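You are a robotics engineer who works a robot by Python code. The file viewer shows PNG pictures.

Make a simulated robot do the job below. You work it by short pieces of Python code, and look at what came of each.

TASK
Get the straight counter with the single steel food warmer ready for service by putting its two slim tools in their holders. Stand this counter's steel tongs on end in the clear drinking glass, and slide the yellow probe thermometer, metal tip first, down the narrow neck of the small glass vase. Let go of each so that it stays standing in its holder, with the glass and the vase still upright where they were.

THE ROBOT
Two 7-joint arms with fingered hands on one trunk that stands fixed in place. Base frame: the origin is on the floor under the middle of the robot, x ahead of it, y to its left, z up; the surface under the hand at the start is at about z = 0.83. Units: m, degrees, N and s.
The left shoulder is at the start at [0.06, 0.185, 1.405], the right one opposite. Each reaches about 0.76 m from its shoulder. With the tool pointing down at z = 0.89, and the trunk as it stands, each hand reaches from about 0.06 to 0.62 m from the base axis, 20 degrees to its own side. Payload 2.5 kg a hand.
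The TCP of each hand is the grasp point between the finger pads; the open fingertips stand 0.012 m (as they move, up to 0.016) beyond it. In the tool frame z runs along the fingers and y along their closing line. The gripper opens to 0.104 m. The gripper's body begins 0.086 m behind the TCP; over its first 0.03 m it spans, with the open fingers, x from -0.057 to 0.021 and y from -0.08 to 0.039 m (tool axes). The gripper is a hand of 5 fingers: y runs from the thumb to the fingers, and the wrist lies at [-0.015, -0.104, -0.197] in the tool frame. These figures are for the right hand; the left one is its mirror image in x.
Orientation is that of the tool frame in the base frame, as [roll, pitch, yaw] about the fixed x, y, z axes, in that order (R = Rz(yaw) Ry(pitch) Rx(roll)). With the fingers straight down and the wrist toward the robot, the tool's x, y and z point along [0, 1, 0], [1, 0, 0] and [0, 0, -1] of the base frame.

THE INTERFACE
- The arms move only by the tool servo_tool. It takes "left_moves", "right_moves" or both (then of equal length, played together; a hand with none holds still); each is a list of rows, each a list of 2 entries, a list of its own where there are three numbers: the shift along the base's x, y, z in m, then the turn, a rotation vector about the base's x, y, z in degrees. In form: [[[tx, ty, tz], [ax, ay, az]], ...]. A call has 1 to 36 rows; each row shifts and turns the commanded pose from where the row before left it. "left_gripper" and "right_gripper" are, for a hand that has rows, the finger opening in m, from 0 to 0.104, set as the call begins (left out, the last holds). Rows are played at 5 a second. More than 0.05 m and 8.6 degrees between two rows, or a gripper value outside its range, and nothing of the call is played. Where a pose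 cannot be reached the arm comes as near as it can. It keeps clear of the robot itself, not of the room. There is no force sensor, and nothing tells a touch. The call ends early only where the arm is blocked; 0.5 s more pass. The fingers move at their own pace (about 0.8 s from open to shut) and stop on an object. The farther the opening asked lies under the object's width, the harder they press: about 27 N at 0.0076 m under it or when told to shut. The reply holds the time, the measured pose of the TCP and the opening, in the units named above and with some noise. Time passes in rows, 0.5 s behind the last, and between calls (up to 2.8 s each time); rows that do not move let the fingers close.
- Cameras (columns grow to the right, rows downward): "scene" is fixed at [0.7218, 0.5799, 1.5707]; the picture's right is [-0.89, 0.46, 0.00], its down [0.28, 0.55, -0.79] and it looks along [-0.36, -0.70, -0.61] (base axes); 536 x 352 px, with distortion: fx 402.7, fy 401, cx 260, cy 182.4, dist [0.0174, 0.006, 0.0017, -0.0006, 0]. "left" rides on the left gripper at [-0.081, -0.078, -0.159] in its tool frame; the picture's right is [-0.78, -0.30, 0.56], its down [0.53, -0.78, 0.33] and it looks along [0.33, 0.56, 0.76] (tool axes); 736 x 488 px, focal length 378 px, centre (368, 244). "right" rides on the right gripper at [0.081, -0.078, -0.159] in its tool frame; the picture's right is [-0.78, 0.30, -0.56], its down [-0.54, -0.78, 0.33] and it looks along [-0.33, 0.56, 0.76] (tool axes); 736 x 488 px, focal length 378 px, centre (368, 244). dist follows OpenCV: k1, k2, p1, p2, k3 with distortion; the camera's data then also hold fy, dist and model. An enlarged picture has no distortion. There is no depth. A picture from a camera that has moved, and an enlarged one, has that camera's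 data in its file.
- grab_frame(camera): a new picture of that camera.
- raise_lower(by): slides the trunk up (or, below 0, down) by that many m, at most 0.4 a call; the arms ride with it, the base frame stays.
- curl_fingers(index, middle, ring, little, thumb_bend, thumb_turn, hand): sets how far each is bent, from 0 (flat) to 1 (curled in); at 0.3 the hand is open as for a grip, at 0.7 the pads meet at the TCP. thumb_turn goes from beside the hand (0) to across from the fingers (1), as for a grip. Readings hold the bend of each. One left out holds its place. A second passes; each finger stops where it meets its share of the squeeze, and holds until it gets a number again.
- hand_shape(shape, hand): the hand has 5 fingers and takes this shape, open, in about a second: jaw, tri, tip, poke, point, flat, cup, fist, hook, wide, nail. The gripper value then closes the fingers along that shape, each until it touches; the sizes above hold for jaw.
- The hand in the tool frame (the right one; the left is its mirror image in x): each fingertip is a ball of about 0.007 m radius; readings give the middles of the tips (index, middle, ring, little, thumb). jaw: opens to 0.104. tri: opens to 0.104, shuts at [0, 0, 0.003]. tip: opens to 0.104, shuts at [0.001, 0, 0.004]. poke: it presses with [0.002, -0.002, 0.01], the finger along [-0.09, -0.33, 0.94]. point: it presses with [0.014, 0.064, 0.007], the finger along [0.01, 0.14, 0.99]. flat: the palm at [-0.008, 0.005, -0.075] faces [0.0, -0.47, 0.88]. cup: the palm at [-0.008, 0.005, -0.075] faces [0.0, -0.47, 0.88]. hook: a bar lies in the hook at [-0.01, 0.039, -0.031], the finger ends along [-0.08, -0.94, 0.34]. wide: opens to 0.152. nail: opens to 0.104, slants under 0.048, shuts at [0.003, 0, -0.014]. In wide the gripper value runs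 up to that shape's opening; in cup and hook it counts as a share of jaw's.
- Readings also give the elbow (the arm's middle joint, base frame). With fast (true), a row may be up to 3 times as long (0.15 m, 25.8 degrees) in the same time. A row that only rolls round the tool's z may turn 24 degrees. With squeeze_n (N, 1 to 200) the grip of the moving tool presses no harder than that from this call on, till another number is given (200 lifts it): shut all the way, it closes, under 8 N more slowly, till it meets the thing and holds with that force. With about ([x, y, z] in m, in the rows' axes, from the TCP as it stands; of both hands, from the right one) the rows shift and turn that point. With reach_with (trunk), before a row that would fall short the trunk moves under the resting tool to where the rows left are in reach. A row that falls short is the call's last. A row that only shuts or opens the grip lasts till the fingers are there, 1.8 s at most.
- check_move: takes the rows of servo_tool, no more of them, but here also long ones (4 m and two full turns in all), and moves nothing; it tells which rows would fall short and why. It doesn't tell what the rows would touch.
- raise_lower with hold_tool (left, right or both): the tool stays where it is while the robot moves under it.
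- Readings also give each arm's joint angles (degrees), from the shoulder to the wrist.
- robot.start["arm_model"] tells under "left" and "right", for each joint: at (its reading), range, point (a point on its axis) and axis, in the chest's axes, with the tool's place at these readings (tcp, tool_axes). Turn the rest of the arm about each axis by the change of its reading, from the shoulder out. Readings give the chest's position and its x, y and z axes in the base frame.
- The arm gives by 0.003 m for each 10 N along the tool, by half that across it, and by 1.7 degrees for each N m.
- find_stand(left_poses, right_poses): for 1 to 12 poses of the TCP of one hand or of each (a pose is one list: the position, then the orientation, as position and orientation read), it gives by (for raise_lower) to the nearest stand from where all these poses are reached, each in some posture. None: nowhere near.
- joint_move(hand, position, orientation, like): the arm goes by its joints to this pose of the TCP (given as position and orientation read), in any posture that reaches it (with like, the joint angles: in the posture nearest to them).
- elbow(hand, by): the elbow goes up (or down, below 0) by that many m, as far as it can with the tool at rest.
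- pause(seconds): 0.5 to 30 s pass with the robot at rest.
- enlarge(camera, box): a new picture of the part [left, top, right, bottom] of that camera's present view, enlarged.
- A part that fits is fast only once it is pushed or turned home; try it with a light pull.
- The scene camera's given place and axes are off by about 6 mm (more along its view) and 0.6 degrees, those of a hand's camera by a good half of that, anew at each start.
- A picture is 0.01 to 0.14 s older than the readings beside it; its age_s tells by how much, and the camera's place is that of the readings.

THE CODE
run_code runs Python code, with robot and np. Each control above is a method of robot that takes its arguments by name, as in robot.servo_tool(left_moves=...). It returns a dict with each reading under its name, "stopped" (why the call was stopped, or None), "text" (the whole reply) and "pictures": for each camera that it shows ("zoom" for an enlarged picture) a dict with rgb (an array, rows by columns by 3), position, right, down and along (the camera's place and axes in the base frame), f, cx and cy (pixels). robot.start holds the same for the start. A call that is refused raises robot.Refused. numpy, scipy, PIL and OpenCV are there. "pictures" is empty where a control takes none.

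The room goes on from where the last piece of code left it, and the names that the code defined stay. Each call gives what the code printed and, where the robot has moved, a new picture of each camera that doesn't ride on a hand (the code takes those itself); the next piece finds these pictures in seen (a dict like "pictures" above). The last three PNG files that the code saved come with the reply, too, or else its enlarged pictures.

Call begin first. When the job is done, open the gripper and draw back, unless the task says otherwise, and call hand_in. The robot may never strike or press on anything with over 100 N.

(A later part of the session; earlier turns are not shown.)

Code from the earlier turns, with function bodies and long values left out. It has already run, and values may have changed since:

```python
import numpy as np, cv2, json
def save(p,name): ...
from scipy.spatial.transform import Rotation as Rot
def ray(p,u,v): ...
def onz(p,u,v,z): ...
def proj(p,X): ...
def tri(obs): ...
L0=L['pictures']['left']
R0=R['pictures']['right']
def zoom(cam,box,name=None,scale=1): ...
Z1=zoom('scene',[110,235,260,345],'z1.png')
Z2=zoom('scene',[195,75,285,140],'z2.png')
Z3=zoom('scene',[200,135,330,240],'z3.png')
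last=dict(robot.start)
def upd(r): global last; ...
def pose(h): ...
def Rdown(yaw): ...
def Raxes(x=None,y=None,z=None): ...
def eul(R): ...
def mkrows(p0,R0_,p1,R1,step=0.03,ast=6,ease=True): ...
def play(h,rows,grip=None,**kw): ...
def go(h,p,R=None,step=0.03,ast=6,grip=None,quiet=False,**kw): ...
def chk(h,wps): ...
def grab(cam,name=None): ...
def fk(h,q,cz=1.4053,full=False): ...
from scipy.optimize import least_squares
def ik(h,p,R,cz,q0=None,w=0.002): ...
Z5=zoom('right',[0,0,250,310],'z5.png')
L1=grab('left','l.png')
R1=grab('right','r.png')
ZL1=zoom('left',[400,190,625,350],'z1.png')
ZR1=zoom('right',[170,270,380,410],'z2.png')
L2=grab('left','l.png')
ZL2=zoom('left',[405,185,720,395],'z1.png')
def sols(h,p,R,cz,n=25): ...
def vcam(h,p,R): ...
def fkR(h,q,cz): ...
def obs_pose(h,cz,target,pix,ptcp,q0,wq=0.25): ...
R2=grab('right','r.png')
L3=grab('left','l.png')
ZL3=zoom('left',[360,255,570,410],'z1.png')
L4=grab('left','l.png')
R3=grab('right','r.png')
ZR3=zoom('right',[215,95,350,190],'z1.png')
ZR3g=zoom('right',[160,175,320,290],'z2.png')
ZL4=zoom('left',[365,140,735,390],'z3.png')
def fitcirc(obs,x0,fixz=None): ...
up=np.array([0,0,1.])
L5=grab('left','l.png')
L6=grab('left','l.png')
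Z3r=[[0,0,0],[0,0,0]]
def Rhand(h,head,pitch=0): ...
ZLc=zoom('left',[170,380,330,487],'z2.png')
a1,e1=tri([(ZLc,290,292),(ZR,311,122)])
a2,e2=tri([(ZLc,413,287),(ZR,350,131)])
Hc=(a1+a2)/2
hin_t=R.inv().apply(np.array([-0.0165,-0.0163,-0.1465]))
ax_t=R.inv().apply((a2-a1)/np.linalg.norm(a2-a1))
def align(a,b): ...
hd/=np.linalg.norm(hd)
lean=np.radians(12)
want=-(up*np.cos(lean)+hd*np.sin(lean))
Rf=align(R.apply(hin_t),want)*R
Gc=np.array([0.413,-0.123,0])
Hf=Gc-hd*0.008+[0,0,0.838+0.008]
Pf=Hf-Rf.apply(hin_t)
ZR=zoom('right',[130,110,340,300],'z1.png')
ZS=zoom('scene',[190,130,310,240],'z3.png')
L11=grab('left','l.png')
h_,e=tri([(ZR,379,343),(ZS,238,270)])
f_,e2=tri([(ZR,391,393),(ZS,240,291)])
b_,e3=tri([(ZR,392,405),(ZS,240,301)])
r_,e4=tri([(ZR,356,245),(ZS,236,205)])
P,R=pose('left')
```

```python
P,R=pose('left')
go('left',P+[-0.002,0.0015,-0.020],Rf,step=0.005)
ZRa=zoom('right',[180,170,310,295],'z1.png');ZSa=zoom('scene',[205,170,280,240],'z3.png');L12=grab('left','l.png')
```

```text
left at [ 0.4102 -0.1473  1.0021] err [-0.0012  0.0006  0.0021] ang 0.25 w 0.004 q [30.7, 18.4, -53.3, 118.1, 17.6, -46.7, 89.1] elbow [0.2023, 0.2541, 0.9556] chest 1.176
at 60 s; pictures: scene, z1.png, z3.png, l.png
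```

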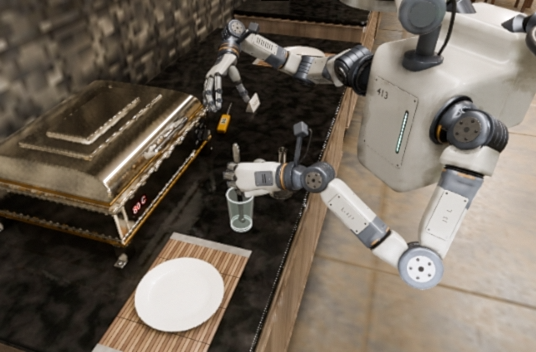

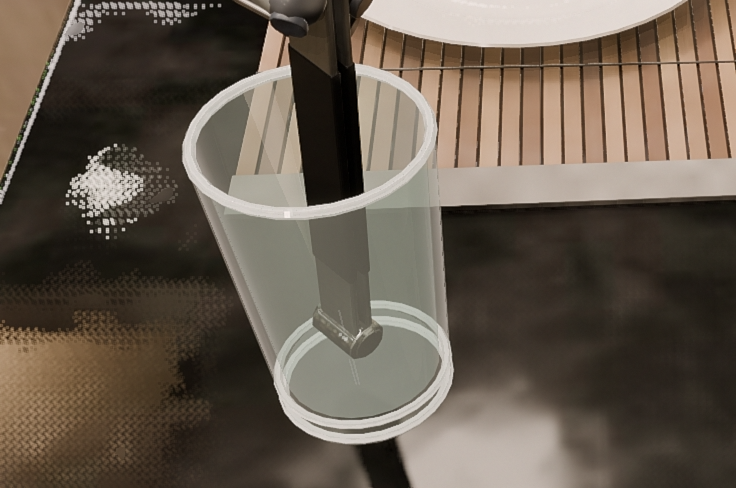

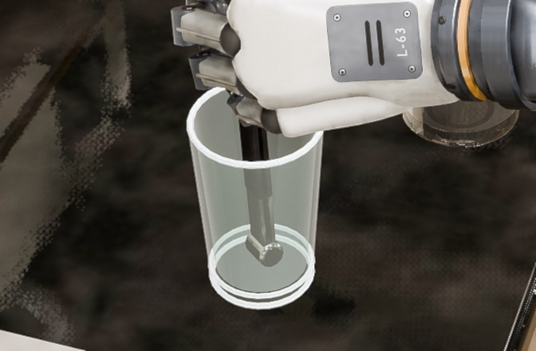

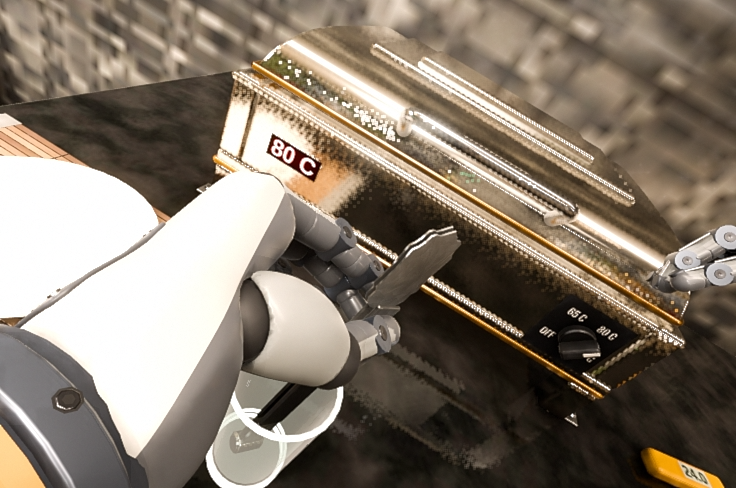

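```python
print(tri([(ZRa,347,331),(ZSa,264,248)]))
play('left',[[[0,0,-0.0025],[0,0,0]]]*2);print(pose('left')[0],last['left_fingertips'])
ZRb=zoom('right',[180,170,310,295],'z1.png');ZSb=zoom('scene',[205,170,280,240],'z3.png');L13=grab('left','l.png')
```

```text
(array([ 0.4126, -0.1208,  0.856 ]), [0.0024, 0.0024])
[ 0.4113 -0.1472  0.9966] [[-0.007, 0.0078, 0.0029], [0.0099, 0.0069, 0.0012], [0.0266, 0.0055, -0.001], [0.0425, 0.0048, -0.0114], [-0.001, -0.0084, 0.0024]]
at 60 s; pictures: scene, z1.png, z3.png, l.png
```

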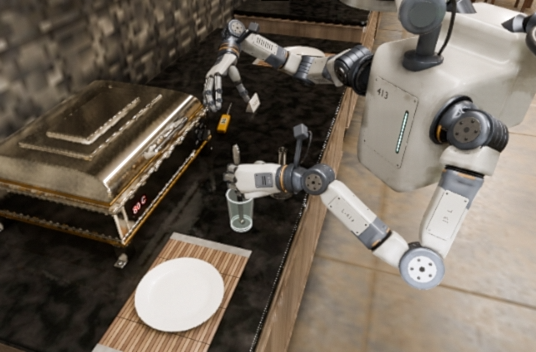

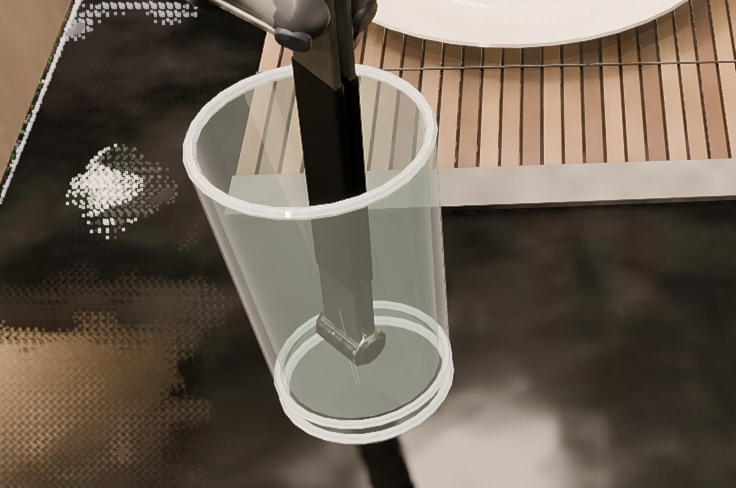

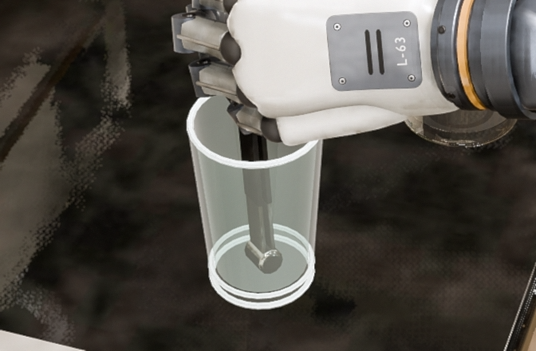

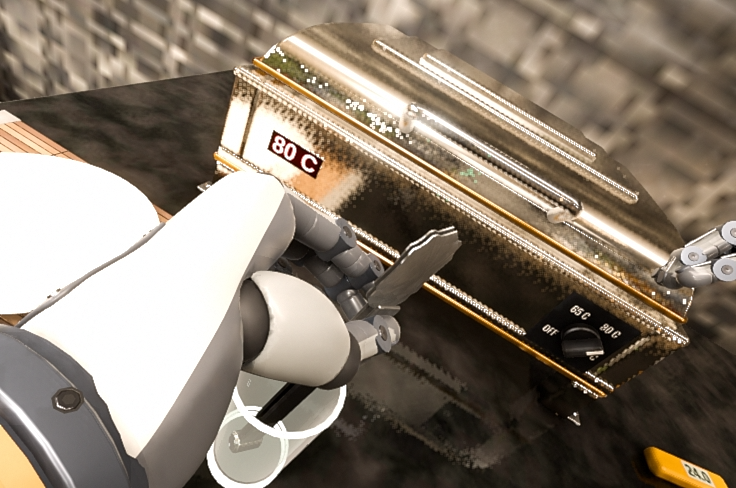

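```python
print(tri([(ZRb,351,338),(ZSb,263,257)]))
play('left',[[[0,0,-0.00125],[0,0,0]]]*2);print(pose('left')[0],last['left_fingertips'])
ZRc=zoom('right',[180,170,310,295],'z1.png');ZSc=zoom('scene',[205,170,280,240],'z3.png')
```

```text
(array([ 0.4138, -0.1198,  0.8509]), [0.0024, 0.0024])
[ 0.411  -0.1473  0.9961] [[-0.007, 0.0078, 0.0029], [0.0099, 0.0069, 0.0012], [0.0266, 0.0055, -0.001], [0.0425, 0.0048, -0.0114], [-0.0006, -0.0096, 0.0031]]
at 61 s; pictures: scene, z1.png, z3.png
```

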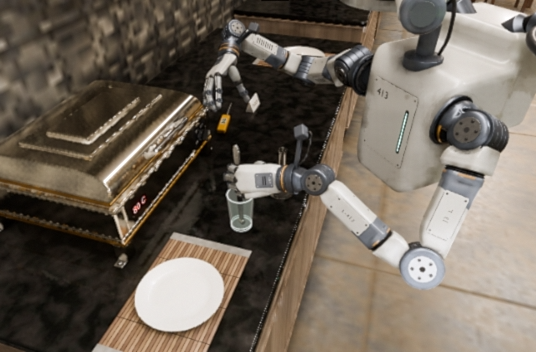

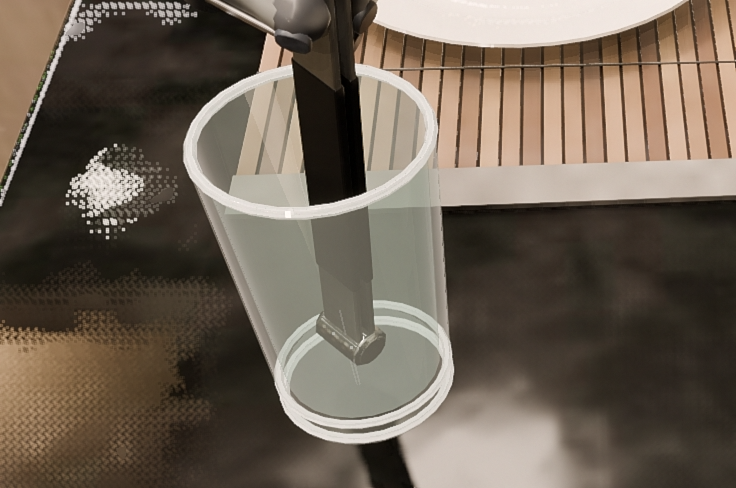

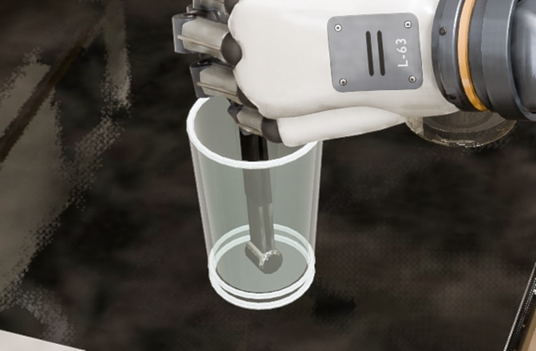

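```python
play('left',[[[0,0,0.002],[0,0,0]]])
for g in (0.008,0.016,0.024,0.032,0.04,0.048,0.058):
    play('left',[Z3r],grip=g);print(g,last['left_gripper_width'],pose('left')[0])
ZRc=zoom('right',[110,60,360,300],'z1.png');ZSc=zoom('scene',[190,130,310,240],'z3.png');L14=grab('left','l.png')
```

```text
0.008 0.0088 [ 0.4115 -0.1472  0.9955]
0.016 0.0187 [ 0.4116 -0.1471  0.9953]
0.024 0.0229 [ 0.4115 -0.1472  0.9954]
0.032 0.0376 [ 0.4115 -0.1472  0.9955]
0.04 0.0384 [ 0.4116 -0.1472  0.9953]
0.048 0.0483 [ 0.4116 -0.1472  0.9955]
0.058 0.0564 [ 0.4116 -0.1472  0.9955]
at 68 s; pictures: scene, z1.png, z3.png, l.png
```

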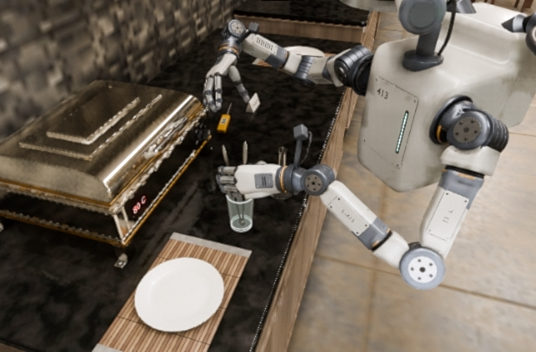

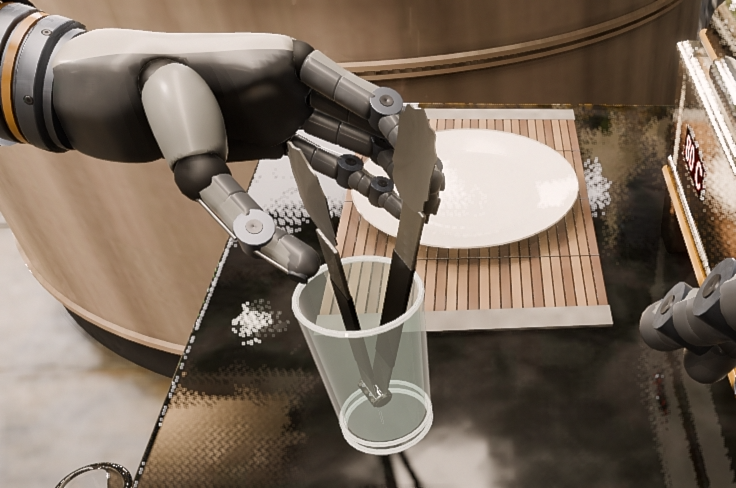

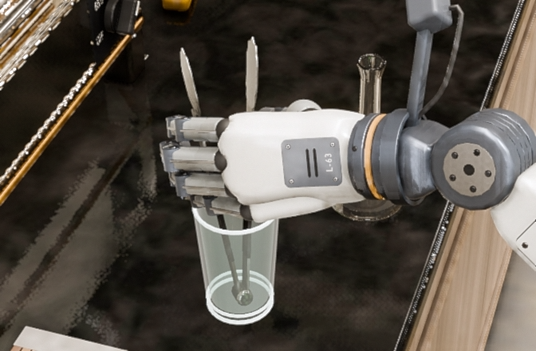

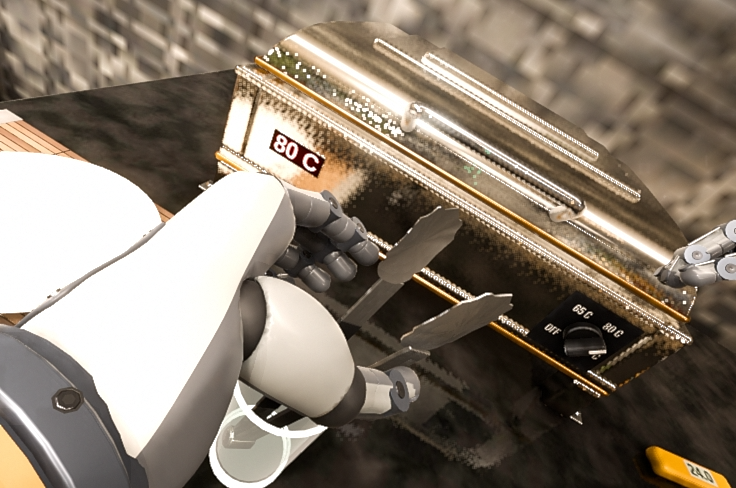

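```python
play('left',[Z3r],grip=0.085)
P,R=pose('left')
go('left',P+[0,0.03,0.02],Rf,step=0.01)
go('left',P+[0,0.10,0.08],Rf,step=0.02)
ZRc=zoom('right',[110,60,360,300],'z1.png');ZSc=zoom('scene',[190,130,310,240],'z3.png');L15=grab('left','l.png')
```

```text
left at [ 0.4112 -0.1184  1.0175] err [-0.0004 -0.0012  0.002 ] ang 0.25 w 0.087 q [31.9, 24.4, -50.3, 122.9, 23.8, -48.1, 88.7] elbow [0.204, 0.2832, 0.9659] chest 1.176
left at [ 0.4126 -0.0473  1.0745] err [ 0.001  -0.0001 -0.001 ] ang 0.25 w 0.087 q [38.0, 40.0, -41.6, 131.5, 42.4, -48.9, 88.6] elbow [0.2048, 0.3517, 1.0151] chest 1.1763
at 72 s; pictures: scene, z1.png, z3.png, l.png
```

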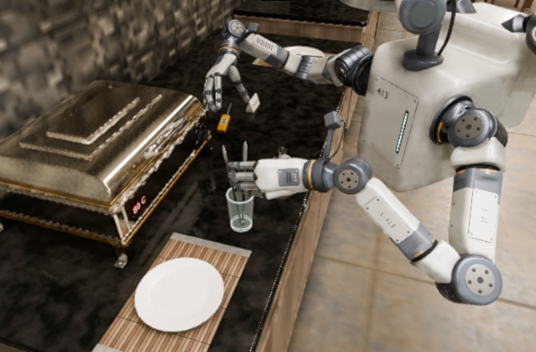

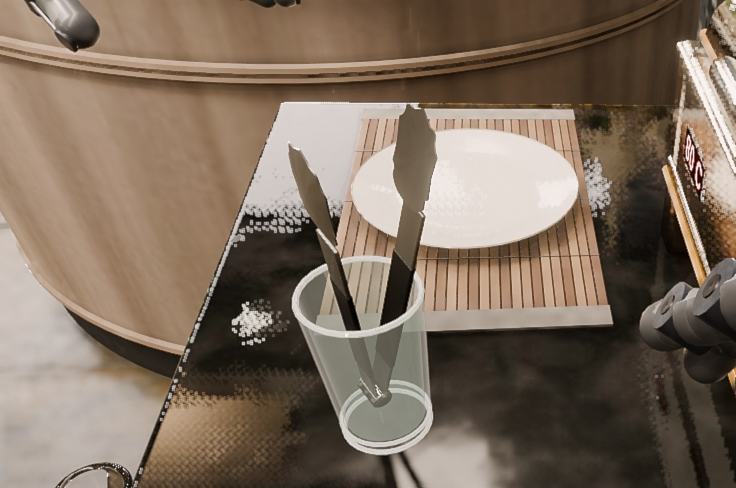

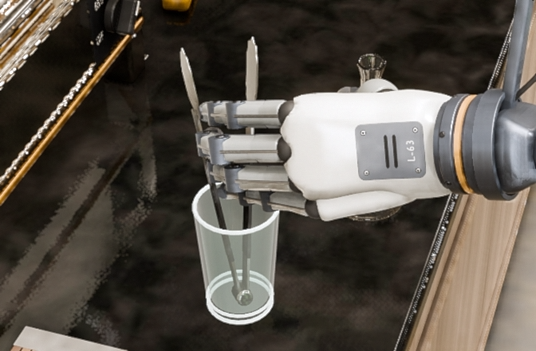

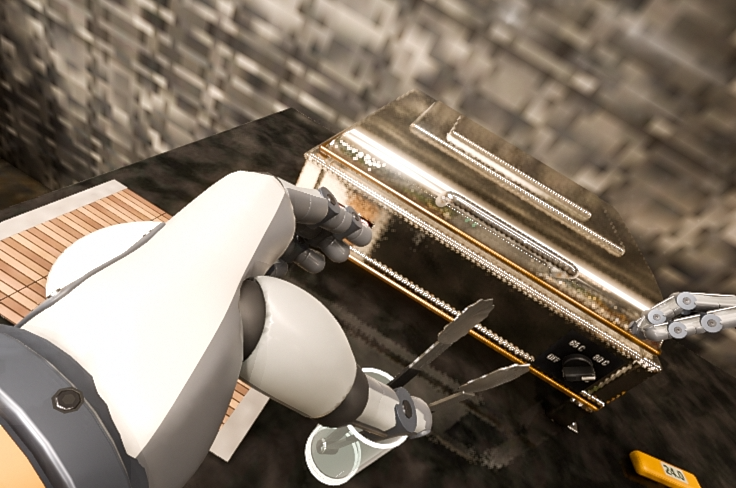

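```python
ZV1=zoom('right',[50,270,230,440],'z1.png')
ZV1t=zoom('right',[55,270,165,345],'z2.png')
r=upd(robot.raise_lower(by=0.14));print(last['chest position'],pose('left')[0],pose('right')[0])
V=np.array([0.257,-0.189,0.986])
for pt in ([0.3,0.12,1.1],[0.25,0.1,1.1],[0.2,0.12,1.1],[0.55,0.0,1.15]):
    qq,P,Rr=obs_pose('left',1.316,V+[0,0,0.02],(540,200),np.array(pt),[20,40,-40,110,40,-40,60])
```

```text
[0.001, -0.0001, 1.3125] [ 0.4118 -0.047   1.2125] [ 0.3228 -0.3648  1.1913]
[ 17.  58. -19. 113. 107. -81.  43.] tcp [0.3    0.1155 1.1002] eul [-123.   46.  110.] cam [0.368  0.1968 1.2636] elbow [0.1222 0.4094 1.178 ] wrist [0.3518 0.2945 1.224 ] pix [544. 197.]
[  7.  70. -20. 129. 106. -65.  59.] tcp [0.2555 0.0932 1.099 ] eul [-116.   40.  124.] cam [0.3297 0.1778 1.2579] elbow [0.09   0.4368 1.2213] wrist [0.2929 0.273  1.2267] pix [544. 195.]
[ 16.  92. -51. 129. 137. -49.  59.] tcp [0.2126 0.1128 1.0967] eul [-88.  17. 157.] cam [0.3269 0.2402 1.1895] elbow [0.0732 0.4554 1.3154] wrist [0.2504 0.3145 1.1858] pix [546. 194.]
[  77.    8.  -45.   33.  100. -100.  -47.] tcp [0.4895 0.0082 1.1562] eul [171.  29.   5.] cam [0.4805 0.1097 1.3221] elbow [0.3259 0.2069 1.2705] wrist [0.578  0.1496 1.3053] pix [569. 194.]
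at 75 s; pictures: scene, z1.png, z2.png
```

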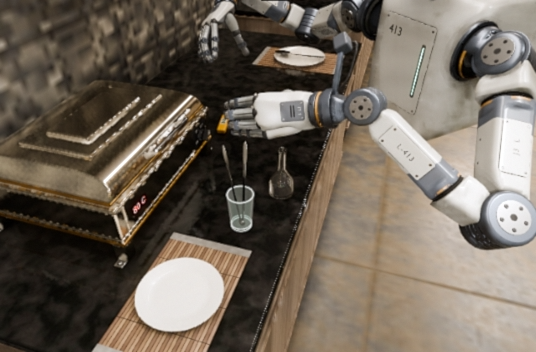

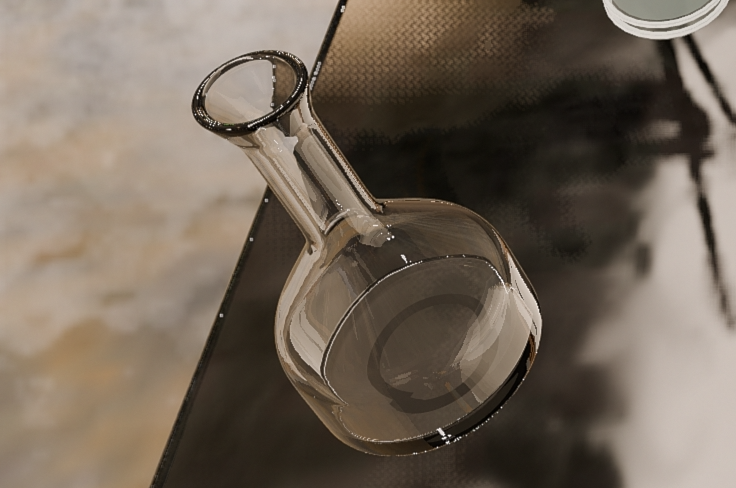

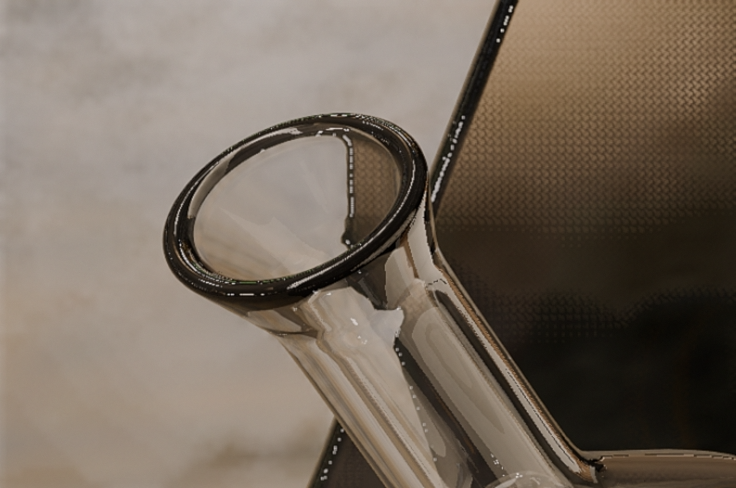

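```python
print('vase rim',fitcirc([(ZV1t,[(164,245),(428,180),(345,113),(250,308),(215,160),(380,260),(400,128),(190,287)]),(Z5,[(27,272),(119,285),(70,246),(78,313),(42,253),(108,304)]),(Z3,[(311,49),(341,48),(326,39),(326,57)])],[0.257,-0.189,0.986,0.013]))
for head,pit,pt in ((-95,20,[0.26,0.02,1.03]),(-100,20,[0.26,0.04,1.03]),(-90,20,[0.28,0.05,1.05]),(-85,25,[0.27,0.05,1.06])):
    Rr=Rhand('left',head,pit);c=vcam('left',np.array(pt),Rr)
    q,e,a=ik('left',np.array(pt),Rr,1.3125);print(head,np.round(q),round(e,4),c['position'],np.round(proj(c,V)),np.round(proj(c,V+[0,0,0.15])),np.round(proj(c,V-[0,0,0.15])),fk('left',q,1.3125,True)[2][3])
a=onz(ZR1,85,118,0.842);b=onz(ZR1,427,303,0.838);c_=onz(ZR1,632,413,0.838);print(a,b,c_)
for head in (75,90,105):
    Rq=Rhand('right',head,8)
    chk('right',[([0.25,-0.6,1.08],Rdown(-33)),([0.25,-0.62,0.845],Rdown(-33)),([0.25,-0.6,1.0],Rdown(-33)),([0.25,-0.4,1.17],Rq),([0.257,-0.189,1.19],Rq),([0.257,-0.189,1.06],Rq)])
```

```text
vase rim (array([ 0.2545, -0.1905,  0.9841,  0.0128]), 0.0024)
-95 [-19.  62. -38. 131.  30.   1.  76.] 0.0 [0.1929 0.148  1.1605] [518. 326.] [683. 222.] [418. 390.] [0.0295 0.4165 1.1756]
-100 [  0.  72. -57. 127.  34.  11.  79.] 0.0 [0.2043 0.1734 1.1605] [517. 307.] [668. 205.] [422. 370.] [0.071  0.4371 1.2145]
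-90 [-29.  64. -23. 134.  32.   1.  78.] 0.0 [0.202  0.1717 1.1805] [541. 373.] [707. 287.] [439. 426.] [0.0143 0.4242 1.1943]
-85 [-43.  54. -11. 143.  25. -12.  77.] 0.0 [0.1827 0.1527 1.2006] [559. 379.] [733. 291.] [458. 430.] [-0.0348  0.4022  1.1816]
[ 0.2859 -0.5661  0.842 ] [ 0.2251 -0.6584  0.838 ] [ 0.1822 -0.7226  0.838 ]
every row is in reach
right fingertips at the last pose, as now bent (base frame): [[0.313, -0.201, 1.068], [0.314, -0.202, 1.051], [0.313, -0.209, 1.034], [0.305, -0.228, 1.022], [0.2, -0.172, 1.061]]
every row is in reach
right fingertips at the last pose, as now bent (base frame): [[0.314, -0.186, 1.068], [0.316, -0.187, 1.051], [0.316, -0.193, 1.034], [0.314, -0.214, 1.022], [0.197, -0.188, 1.061]]
every row is in reach
right fingertips at the last pose, as now bent (base frame): [[0.311, -0.171, 1.068], [0.313, -0.172, 1.051], [0.315, -0.178, 1.034], [0.318, -0.199, 1.022], [0.199, -0.203, 1.061]]
at 75 s; pictures: scene
```

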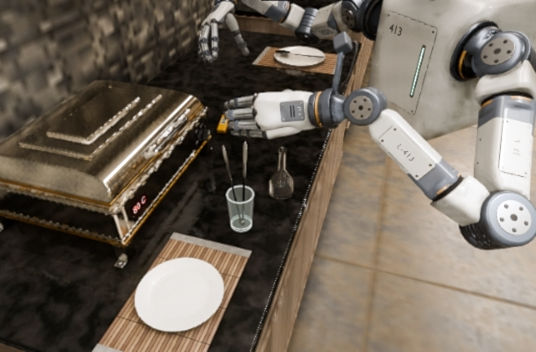

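```python
Ro=Rhand('left',-95,20)
go('left',[0.33,0.05,1.15],Ro)
go('left',[0.27,0.02,1.03],Ro)
go('right',[0.22,-0.55,1.13],Rdown(-33))
go('right',[0.19,-0.66,0.98],Rdown(-33))
L16=grab('left','l.png');R6=grab('right','r.png')
```

```text
left at [0.3304 0.0499 1.1504] err [ 0.0004 -0.0001  0.0004] ang 0.37 w 0.087 q [14.2, 81.1, -42.3, 139.2, 64.8, -5.3, 75.5] elbow [0.0869, 0.4514, 1.2622] chest 1.3125
left at [0.2693 0.0204 1.0303] err [-0.0007  0.0004  0.0003] ang 0.39 w 0.087 q [-14.1, 62.1, -41.7, 129.2, 39.9, 1.8, 67.9] elbow [0.0422, 0.4167, 1.173] chest 1.3125
right at [ 0.2183 -0.5491  1.1274] err [-0.0017  0.0009 -0.0026] ang 0.54 w 0.104 q [-39.6, 44.1, 81.3, 112.7, 62.4, -90.9, 2.7] elbow [-0.0548, -0.3876, 1.1755] chest 1.3142
right at [ 0.1907 -0.6599  0.9805] err [0.0007 0.0001 0.0005] ang 0.14 w 0.104 q [-31.1, 44.1, 67.4, 71.9, 62.1, -65.1, -28.4] elbow [-0.0261, -0.3874, 1.154] chest 1.3142
at 84 s; pictures: scene, l.png, r.png
```

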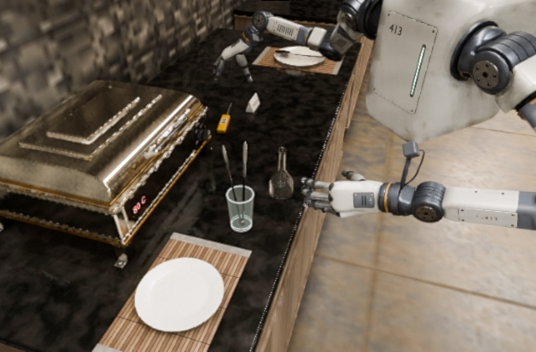

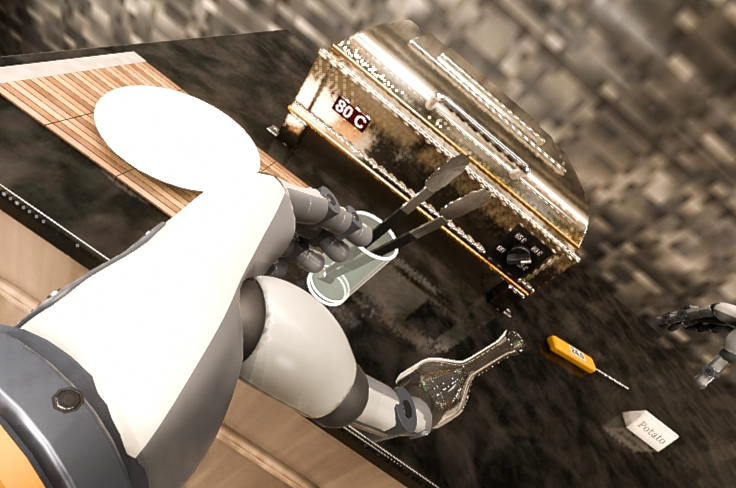

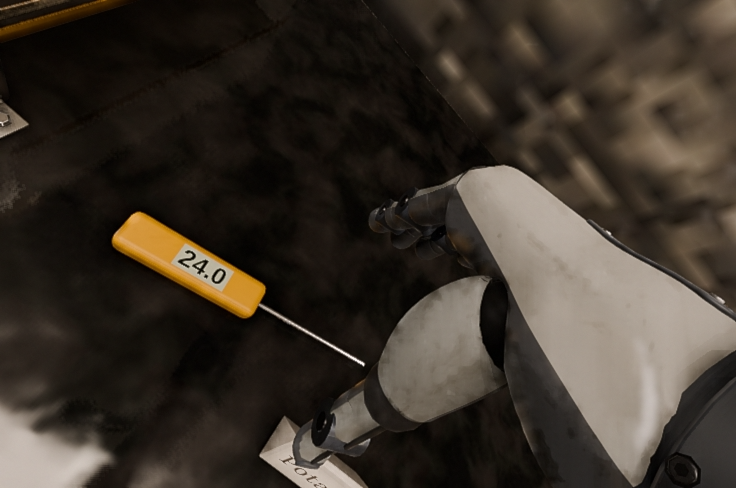

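```python
ZT1=zoom('right',[100,195,385,385],'z1.png')
ZTL=zoom('left',[490,310,660,420],'z3.png')
go('right',[0.29,-0.66,0.95],Rdown(-33))
R7=grab('right','r.png')
```

```text
right at [ 0.2884 -0.6601  0.9489] err [-0.0016 -0.0001 -0.0011] ang 0.1 w 0.104 q [-11.9, 51.1, 44.9, 59.1, 56.2, -56.3, -22.1] elbow [0.0399, -0.4034, 1.1559] chest 1.3142
at 85 s; pictures: scene, z1.png, z3.png, r.png
```

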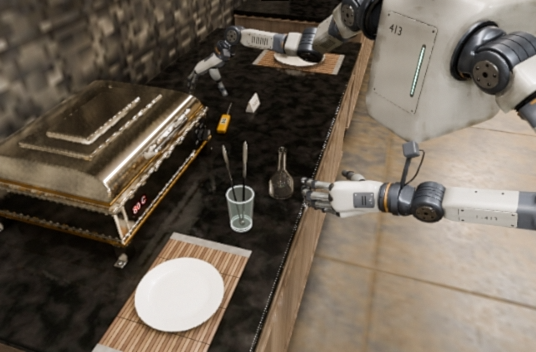

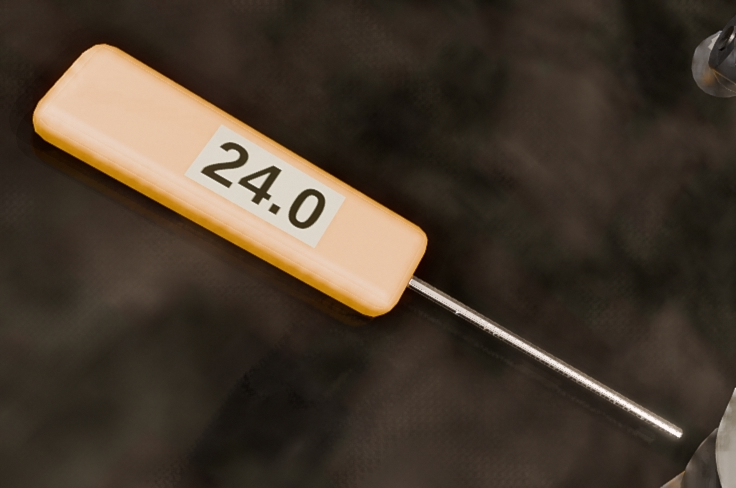

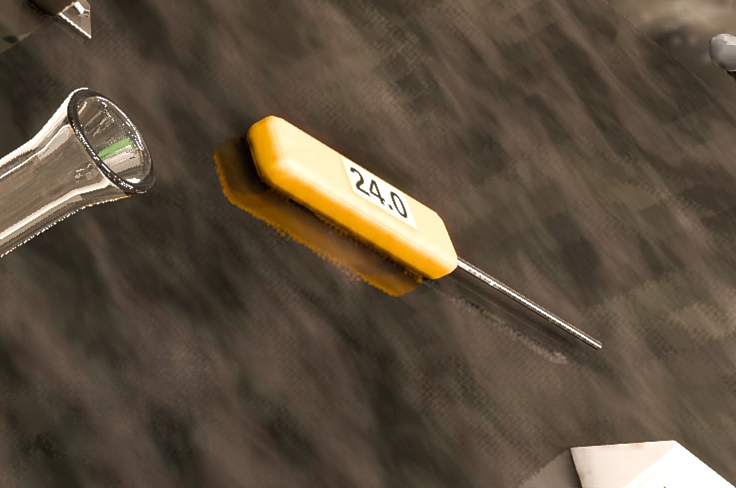

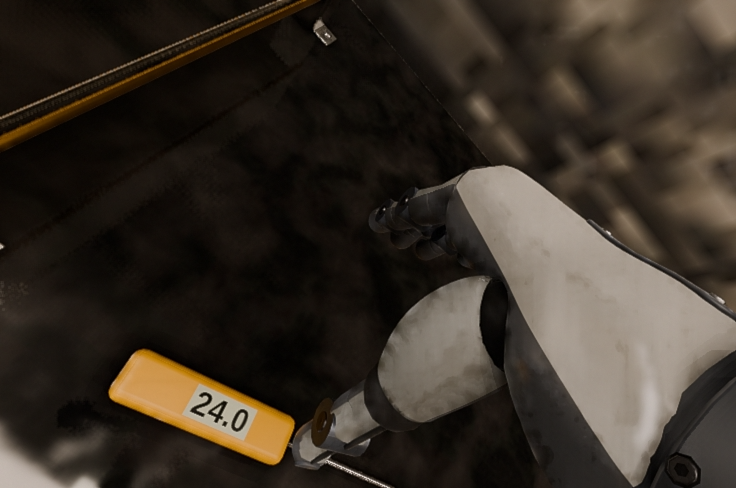

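```python
TT={'d1':[(ZT1,221,124),(R7,199,384),(ZR1,234,152)],'d2':[(ZT1,346,197),(R7,257,409),(ZR1,360,220)],'d3':[(ZT1,314,248),(R7,244,440),(ZR1,331,279)],'d4':[(ZT1,185,175),(R7,183,415),(ZR1,202,210)],
'root':[(ZT1,410,282),(R7,290,444),(ZR1,427,304)]}
TQ={}
for k,v in TT.items(): TQ[k],e=tri(v);print(k,TQ[k],e)
dc=np.mean([TQ[k] for k in('d1','d2','d3','d4')],0);print('display',dc)
zt=dc[2];zm=(zt+0.83)/2
tip=onz(ZT1,681,434,zm);root=onz(ZT1,410,282,zm);print('tip',tip,'root',root,np.linalg.norm(tip-root),tri([(ZT1,681,434),(ZTL,601,346)]))
for uv in [(100,43),(33,120),(428,238),(380,317),(65,80)]: print(uv,onz(ZT1,*uv,zt-0.004))
print(onz(ZT1,265,132,zt-0.003),onz(ZT1,215,235,0.833))
```

```text
d1 [ 0.271  -0.6013  0.856 ] [0.0011, 0.0005, 0.0011]
d2 [ 0.2498 -0.6352  0.8533] [0.0011, 0.0005, 0.0007]
d3 [ 0.2346 -0.6251  0.8543] [0.0009, 0.0003, 0.0008]
d4 [ 0.2562 -0.592   0.8558] [0.0009, 0.0006, 0.0012]
root [ 0.2241 -0.6548  0.8488] [0.0003, 0.0009, 0.0011]
display [ 0.2529 -0.6134  0.8548]
tip [ 0.165  -0.7488  0.8424] root [ 0.2252 -0.6574  0.8424] 0.10946271972475514 (array([ 0.1637, -0.7518,  0.8379]), [0.0013, 0.0013])
(100, 43) [ 0.2961 -0.5735  0.8508]
(33, 120) [ 0.273  -0.5584  0.8508]
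(428, 238) [ 0.2371 -0.6613  0.8508]
(380, 317) [ 0.2139 -0.6444  0.8508]
(65, 80) [ 0.2846 -0.5654  0.8508]
[ 0.2707 -0.6149  0.8518] [ 0.2448 -0.6039  0.833 ]
at 85 s; pictures: none, as the robot has not moved
```

```python
F={}
def add(k,*obs): F.setdefault(k,[]).extend(obs)
add('vase',('r',Z5,73,279),('r',ZV1t,296,210),('r',R2,165,393),('s',Z3,326,48),('l',ZTL,111,141))
add('grim',('r',ZR3g,327,129),('r',R2,249.7,290.5),('s',Z3,185,198))
add('d1',('r',ZT1,221,124),('r',R7,199,384),('r',ZR1,234,152))
add('d2',('r',ZT1,346,197),('r',R7,257,409),('r',ZR1,360,220))
add('d3',('r',ZT1,314,248),('r',R7,244,440),('r',ZR1,331,279))
add('d4',('r',ZT1,185,175),('r',R7,183,415),('r',ZR1,202,210))
add('dc',('r',ZT1,266,186),('r',R7,221,412),('r',ZR1,282,215),('r',R0,435.5,445.5),('s',Z2,180,248),('l',ZTL,379,193))
add('tip',('r',ZT1,681,434),('l',ZTL,601,346),('s',Z2,221,149))
add('hinge',('l',ZL1,77,407),('l',ZL2,44,392),('l',L0,629,162),('l',ZL4,51,423),('s',Z1,188,300),('r',ZR3,342,80))
add('gA1',('l',ZL1,340,222),('l',ZL2,323,205),('l',ZL3,282,251),('l',ZL4,340,213),('r',ZR3,433,252),('s',Z1,233,136))
add('gB1',('l',ZL1,387,305),('l',ZL2,379,296),('l',ZL3,345,340),('l',ZL4,400,310),('r',ZR3,323,259),('s',Z1,281,144))
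add('foot',('l',L1,489,164),('l',L2,514,144),('l',L3,408,228),('l',L4,498,100),('l',L5,368,146),('l',L6,339,127),('s',Z1,62,88),('l',L16,273,131))
add('matc',('l',L1,617,155),('l',L2,699,125),('l',L3,526,200),('l',L4,730,57),('l',L5,548,87),('l',L6,527,52),('r',Z5,370,84),('r',R2,351.5,283),('r',R3,355.5,219.5))
add('foot2',('r',R0,376,320),('r',R1,101,226),('r',R6,3,121),('l',L16,508,312),('l',L15,573,427),('l',L11,562,430))
add('foot3',('r',R1,319,74),('r',R7,326,36))
keys=list(F);views=[];
for k in keys:
    for c,p,u_,v_ in F[k]:
        t=tuple(np.round(p['position'],4))
        if c!='s' and t not in views: views.append(t)
CI={'l':0,'r':1,'s':2}
def corr(p,x,dv=None):
    B=np.array([p['right'],p['down'],p['along']]).T
    q=dict(p);pos=np.array(p['position'])+B@x[:3];B2=B@Rot.from_rotvec(x[3:6]).as_matrix()
    if dv is not None: pos=pos+dv[:3];B2=Rot.from_rotvec(dv[3:]).as_matrix()@B2
    q['position']=pos;q['right'],q['down'],q['along']=B2.T
    return q
def res(x):
    cam=x[:18].reshape(3,6);pts=x[18:18+3*len(keys)].reshape(-1,3);dv=x[18+3*len(keys):].reshape(-1,6);r=[]
    for i,k in enumerate(keys):
        for c,p,u_,v_ in F[k]:
            d_=None if c=='s' else dv[views.index(tuple(np.round(p['position'],4)))]
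            q=corr(p,cam[CI[c]],d_);sc=max(1.0,p['f']/378*0.6)
            r+=list((proj(q,pts[i])-[u_,v_])/sc)
    for j,s in enumerate((0.6,0.6,1)): r+=list(cam[j,:3]/(0.005*s))+list(cam[j,3:]/np.radians(0.5*s))
    r+=list((dv[:,:3]/0.0008).ravel())+list((dv[:,3:]/np.radians(0.13)).ravel())
    return np.array(r)
x0=np.r_[np.zeros(18),np.concatenate([tri([o[1:] for o in F[k]])[0] for k in keys]),np.zeros(6*len(views))]
s=least_squares(res,x0,x_scale=0.003,loss='soft_l1',f_scale=2,max_nfev=15)
CE=s.x[:18].reshape(3,6);print(CE[:,:3],np.degrees(CE[:,3:]),np.sqrt(np.mean(s.fun**2)))
PT=dict(zip(keys,s.x[18:18+3*len(keys)].reshape(-1,3)))
for k in keys: print(k,PT[k])
cl=lambda p:corr(p,CE[0]);cr=lambda p:corr(p,CE[1]);cs=lambda p:corr(p,CE[2])
o,d=ray(cl(ZTL),568,360);t=np.linalg.norm(PT['tip'][:2]-o[:2])/np.linalg.norm(d[:2]);m=o+d*t;print('mirror',m,'surface',(m[2]+PT['tip'][2])/2)
```

```text
[[-0.0005  0.001  -0.0003]
 [ 0.0017  0.0021  0.0057]
 [-0.0026 -0.0002 -0.0014]] [[ 0.3931  0.0631 -0.0667]
 [-0.0848  0.1285 -0.1387]
 [-0.3521  0.1678  0.0768]] 0.46254629254768304
vase [ 0.2567 -0.1924  0.978 ]
grim [ 0.4144 -0.1248  0.9312]
d1 [ 0.2694 -0.6069  0.8504]
d2 [ 0.2481 -0.6411  0.8477]
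d3 [ 0.2328 -0.6309  0.8486]
d4 [ 0.2545 -0.5976  0.8501]
dc [ 0.2515 -0.6186  0.8491]
tip [ 0.163  -0.7523  0.8402]
hinge [0.695  0.1019 0.8679]
gA1 [ 0.6324 -0.0055  0.8674]
gB1 [0.6048 0.0167 0.8671]
foot [ 0.7254 -0.1327  0.832 ]
matc [ 0.583  -0.1762  0.8304]
foot2 [ 0.3583 -0.5009  0.8328]
foot3 [ 0.6291 -0.7659  0.8209]
mirror [ 0.1664 -0.7525  0.8243] surface 0.8322521633363607
at 85 s; pictures: none, as the robot has not moved
```

```python
ut=np.r_[(PT['dc']-PT['tip'])[:2],0];ut/=np.linalg.norm(ut)
Rt=Raxes(x=ut,z=[0,0,-1]);Pt=np.r_[PT['tip'][:2],0.846]+ut*(0.109+0.073);print(Pt,eul(Rt))
go('right',Pt+[0,0,0.08],Rt,grip=0.062,step=0.02)
go('right',Pt+[0,0,0.025],Rt,step=0.012)
R8=grab('right','r.png');ZL=zoom('left',[520,270,700,410],'z3.png')
print(last['right_fingertips'])
P,R=pose('right')
for nm,X in (('dc',PT['dc']),('tcp',P),('goal',Pt)): print(nm,proj(cr(R8),X),proj(cl(ZL),X))
```

```text
[ 0.2634 -0.6006  0.846 ] [180.0, 0.0, 56.50122273193478]
right at [ 0.2649 -0.6008  0.9287] err [ 0.0015 -0.0002  0.0027] ang 0.36 w 0.0616 q [-24.7, 38.8, 49.5, 81.3, 50.2, -56.3, -11.4] elbow [-0.0102, -0.3656, 1.124] chest 1.314
right at [ 0.2634 -0.6007  0.87  ] err [-0.     -0.0001 -0.001 ] ang 0.42 w 0.0616 q [-19.6, 36.9, 44.1, 69.5, 51.9, -47.4, -19.1] elbow [0.0042, -0.359, 1.1159] chest 1.314
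[[0.0062, 0.0383, 0.0049], [-0.011, 0.0378, 0.0041], [-0.0272, 0.0384, 0.0008], [-0.0432, 0.0403, -0.0115], [0.0004, -0.0389, 0.003]]
dc [367.8694 339.2321] [258.4206 296.6514]
tcp [357.3606 313.2076] [264.6881 261.3   ]
goal [333.4105 321.954 ] [225.5073 282.5322]
at 89 s; pictures: scene, r.png, z3.png
```

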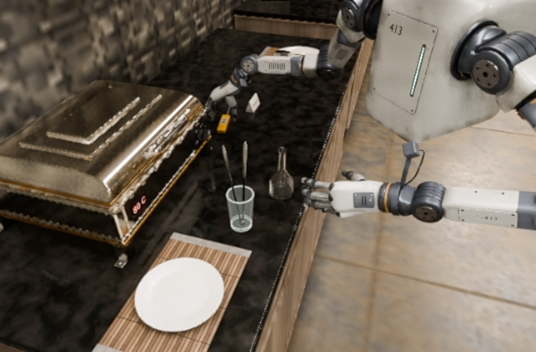

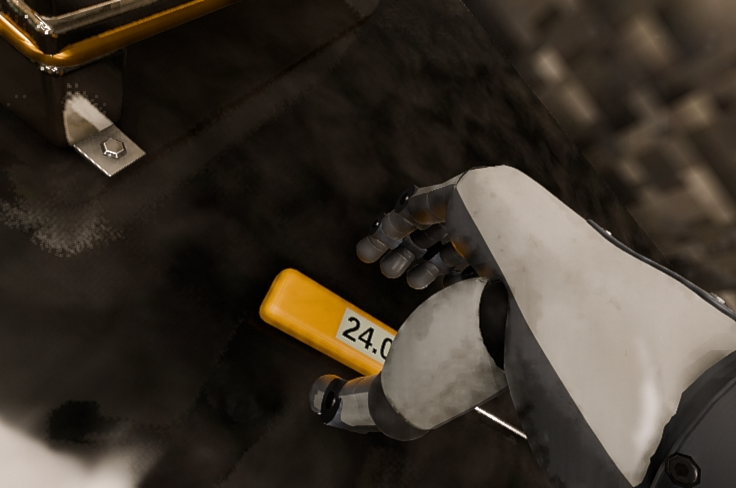

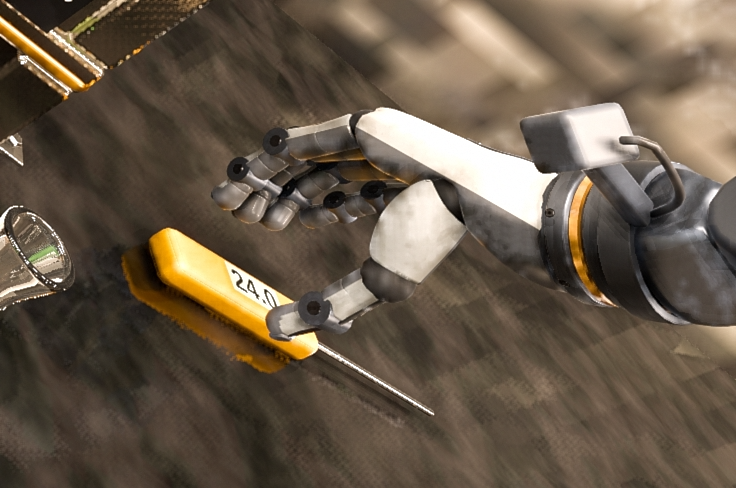

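```python
go('right',Pt+[0,0,-0.0005],Rt,step=0.007)
ZL=zoom('left',[520,290,660,410],'z1.png')
play('right',[Z3r],grip=0.042,squeeze_n=12)
play('right',[Z3r]*6,grip=0.0,squeeze_n=12);print(last['right_gripper_width'],last['right_fingertips'],pose('right')[0])
R9=grab('right','r.png');ZL=zoom('left',[520,290,660,410],'z3.png')
```

```text
right at [ 0.2638 -0.6013  0.8458] err [ 0.0004 -0.0007  0.0003] ang 0.51 w 0.0616 q [-16.8, 36.6, 41.8, 63.5, 53.0, -44.1, -22.8] elbow [0.0154, -0.3553, 1.1114] chest 1.314
0.0245 [[0.0061, 0.02, 0.0052], [-0.0106, 0.0194, 0.0037], [-0.0279, 0.0196, 0.0009], [-0.0436, 0.0161, -0.0118], [0.001, -0.0199, 0.0031]] [ 0.2639 -0.6013  0.8456]
at 93 s; pictures: scene, z1.png, r.png, z3.png
```

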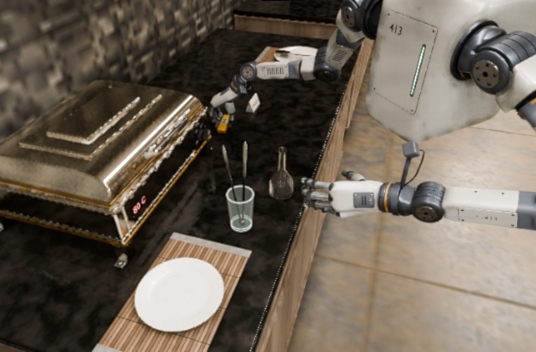

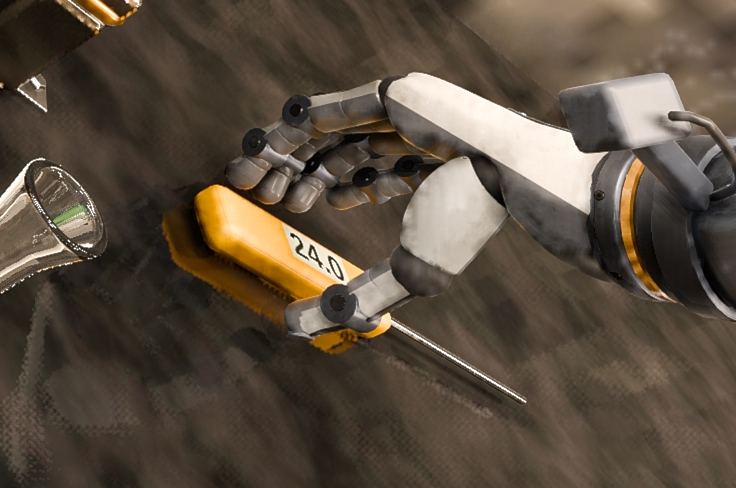

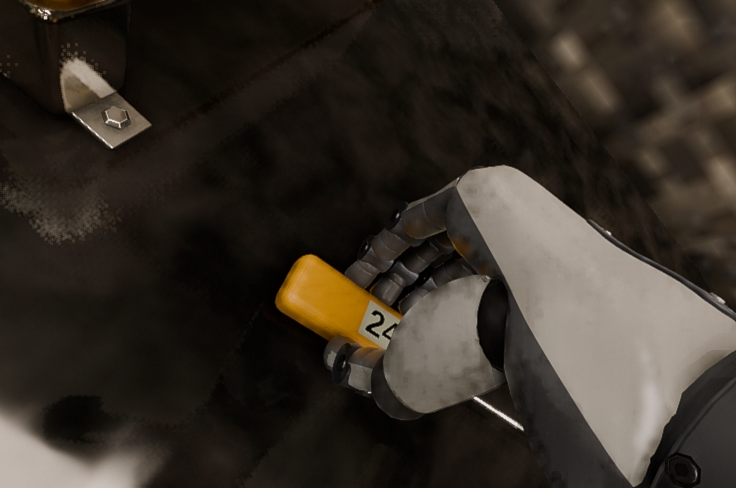

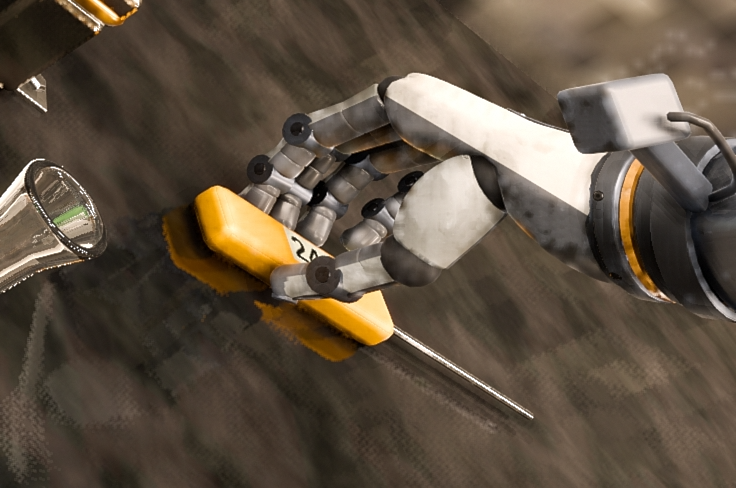

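```python
go('right',Pt+[0,0,0.04],Rt,step=0.008,grip=0.0,squeeze_n=15);print(last['right_fingertips'])
R10=grab('right','r.png');ZL=zoom('left',[540,270,700,410],'z3.png')
```

```text
right at [ 0.2624 -0.6002  0.8874] err [-0.001   0.0004  0.0014] ang 0.7 w 0.0034 q [-21.6, 37.0, 45.6, 73.9, 50.1, -49.7, -15.5] elbow [-0.0016, -0.3597, 1.1172] chest 1.314
[[0.0062, 0.0097, 0.0036], [-0.0113, 0.0097, 0.0033], [-0.0273, 0.0121, -0.0003], [-0.0429, 0.0089, -0.0121], [0.0003, -0.0094, 0.0032]]
at 95 s; pictures: scene, r.png, z3.png
```

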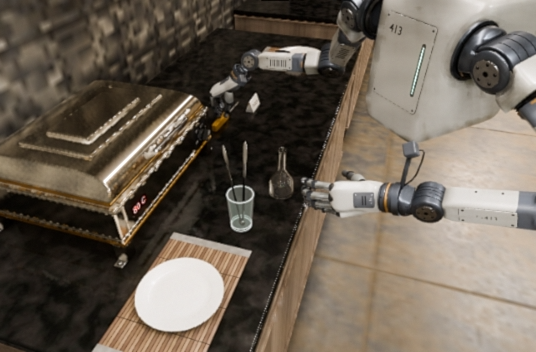

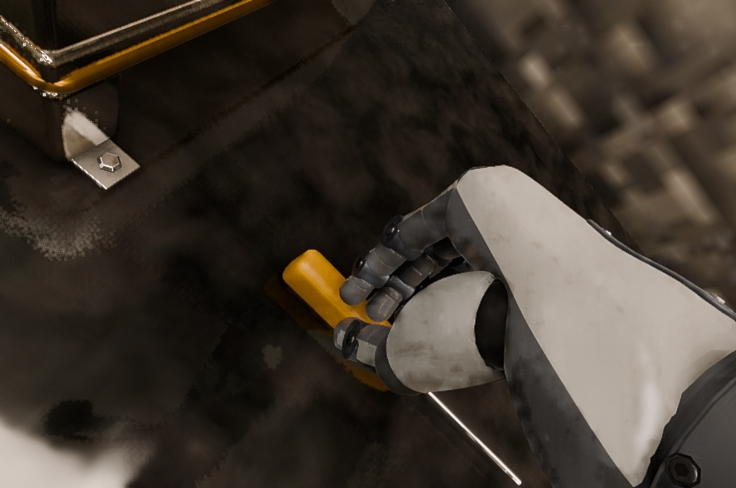

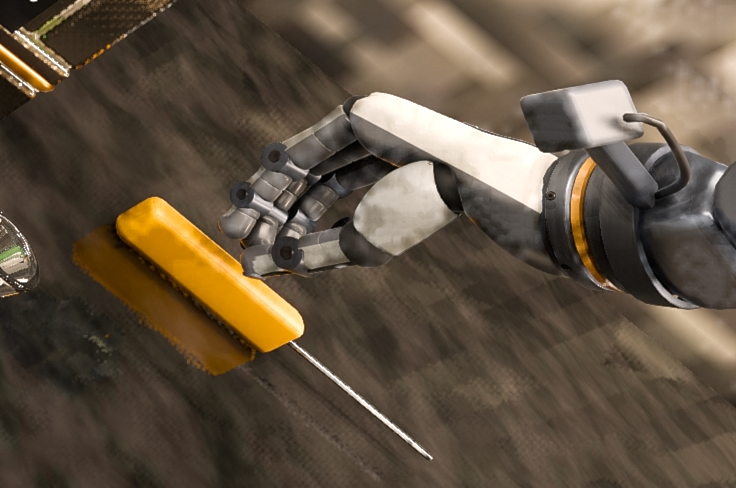

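```python
go('right',Pt+[-0.03,-0.03,0.09],Rt,step=0.015)
play('right',[Z3r],grip=0.104)
R11=grab('right','r.png');ZL1t=zoom('left',[530,310,690,430],'z3.png');ZS1t=zoom('scene',[195,85,265,140],'z1.png')
```

```text
right at [ 0.2347 -0.6289  0.9357] err [ 0.0013  0.0017 -0.0003] ang 0.25 w 0.0001 q [-27.6, 41.4, 54.5, 74.8, 57.6, -56.0, -19.8] elbow [-0.0167, -0.3752, 1.1385] chest 1.314
at 104 s; pictures: scene, r.png, z3.png, z1.png
```

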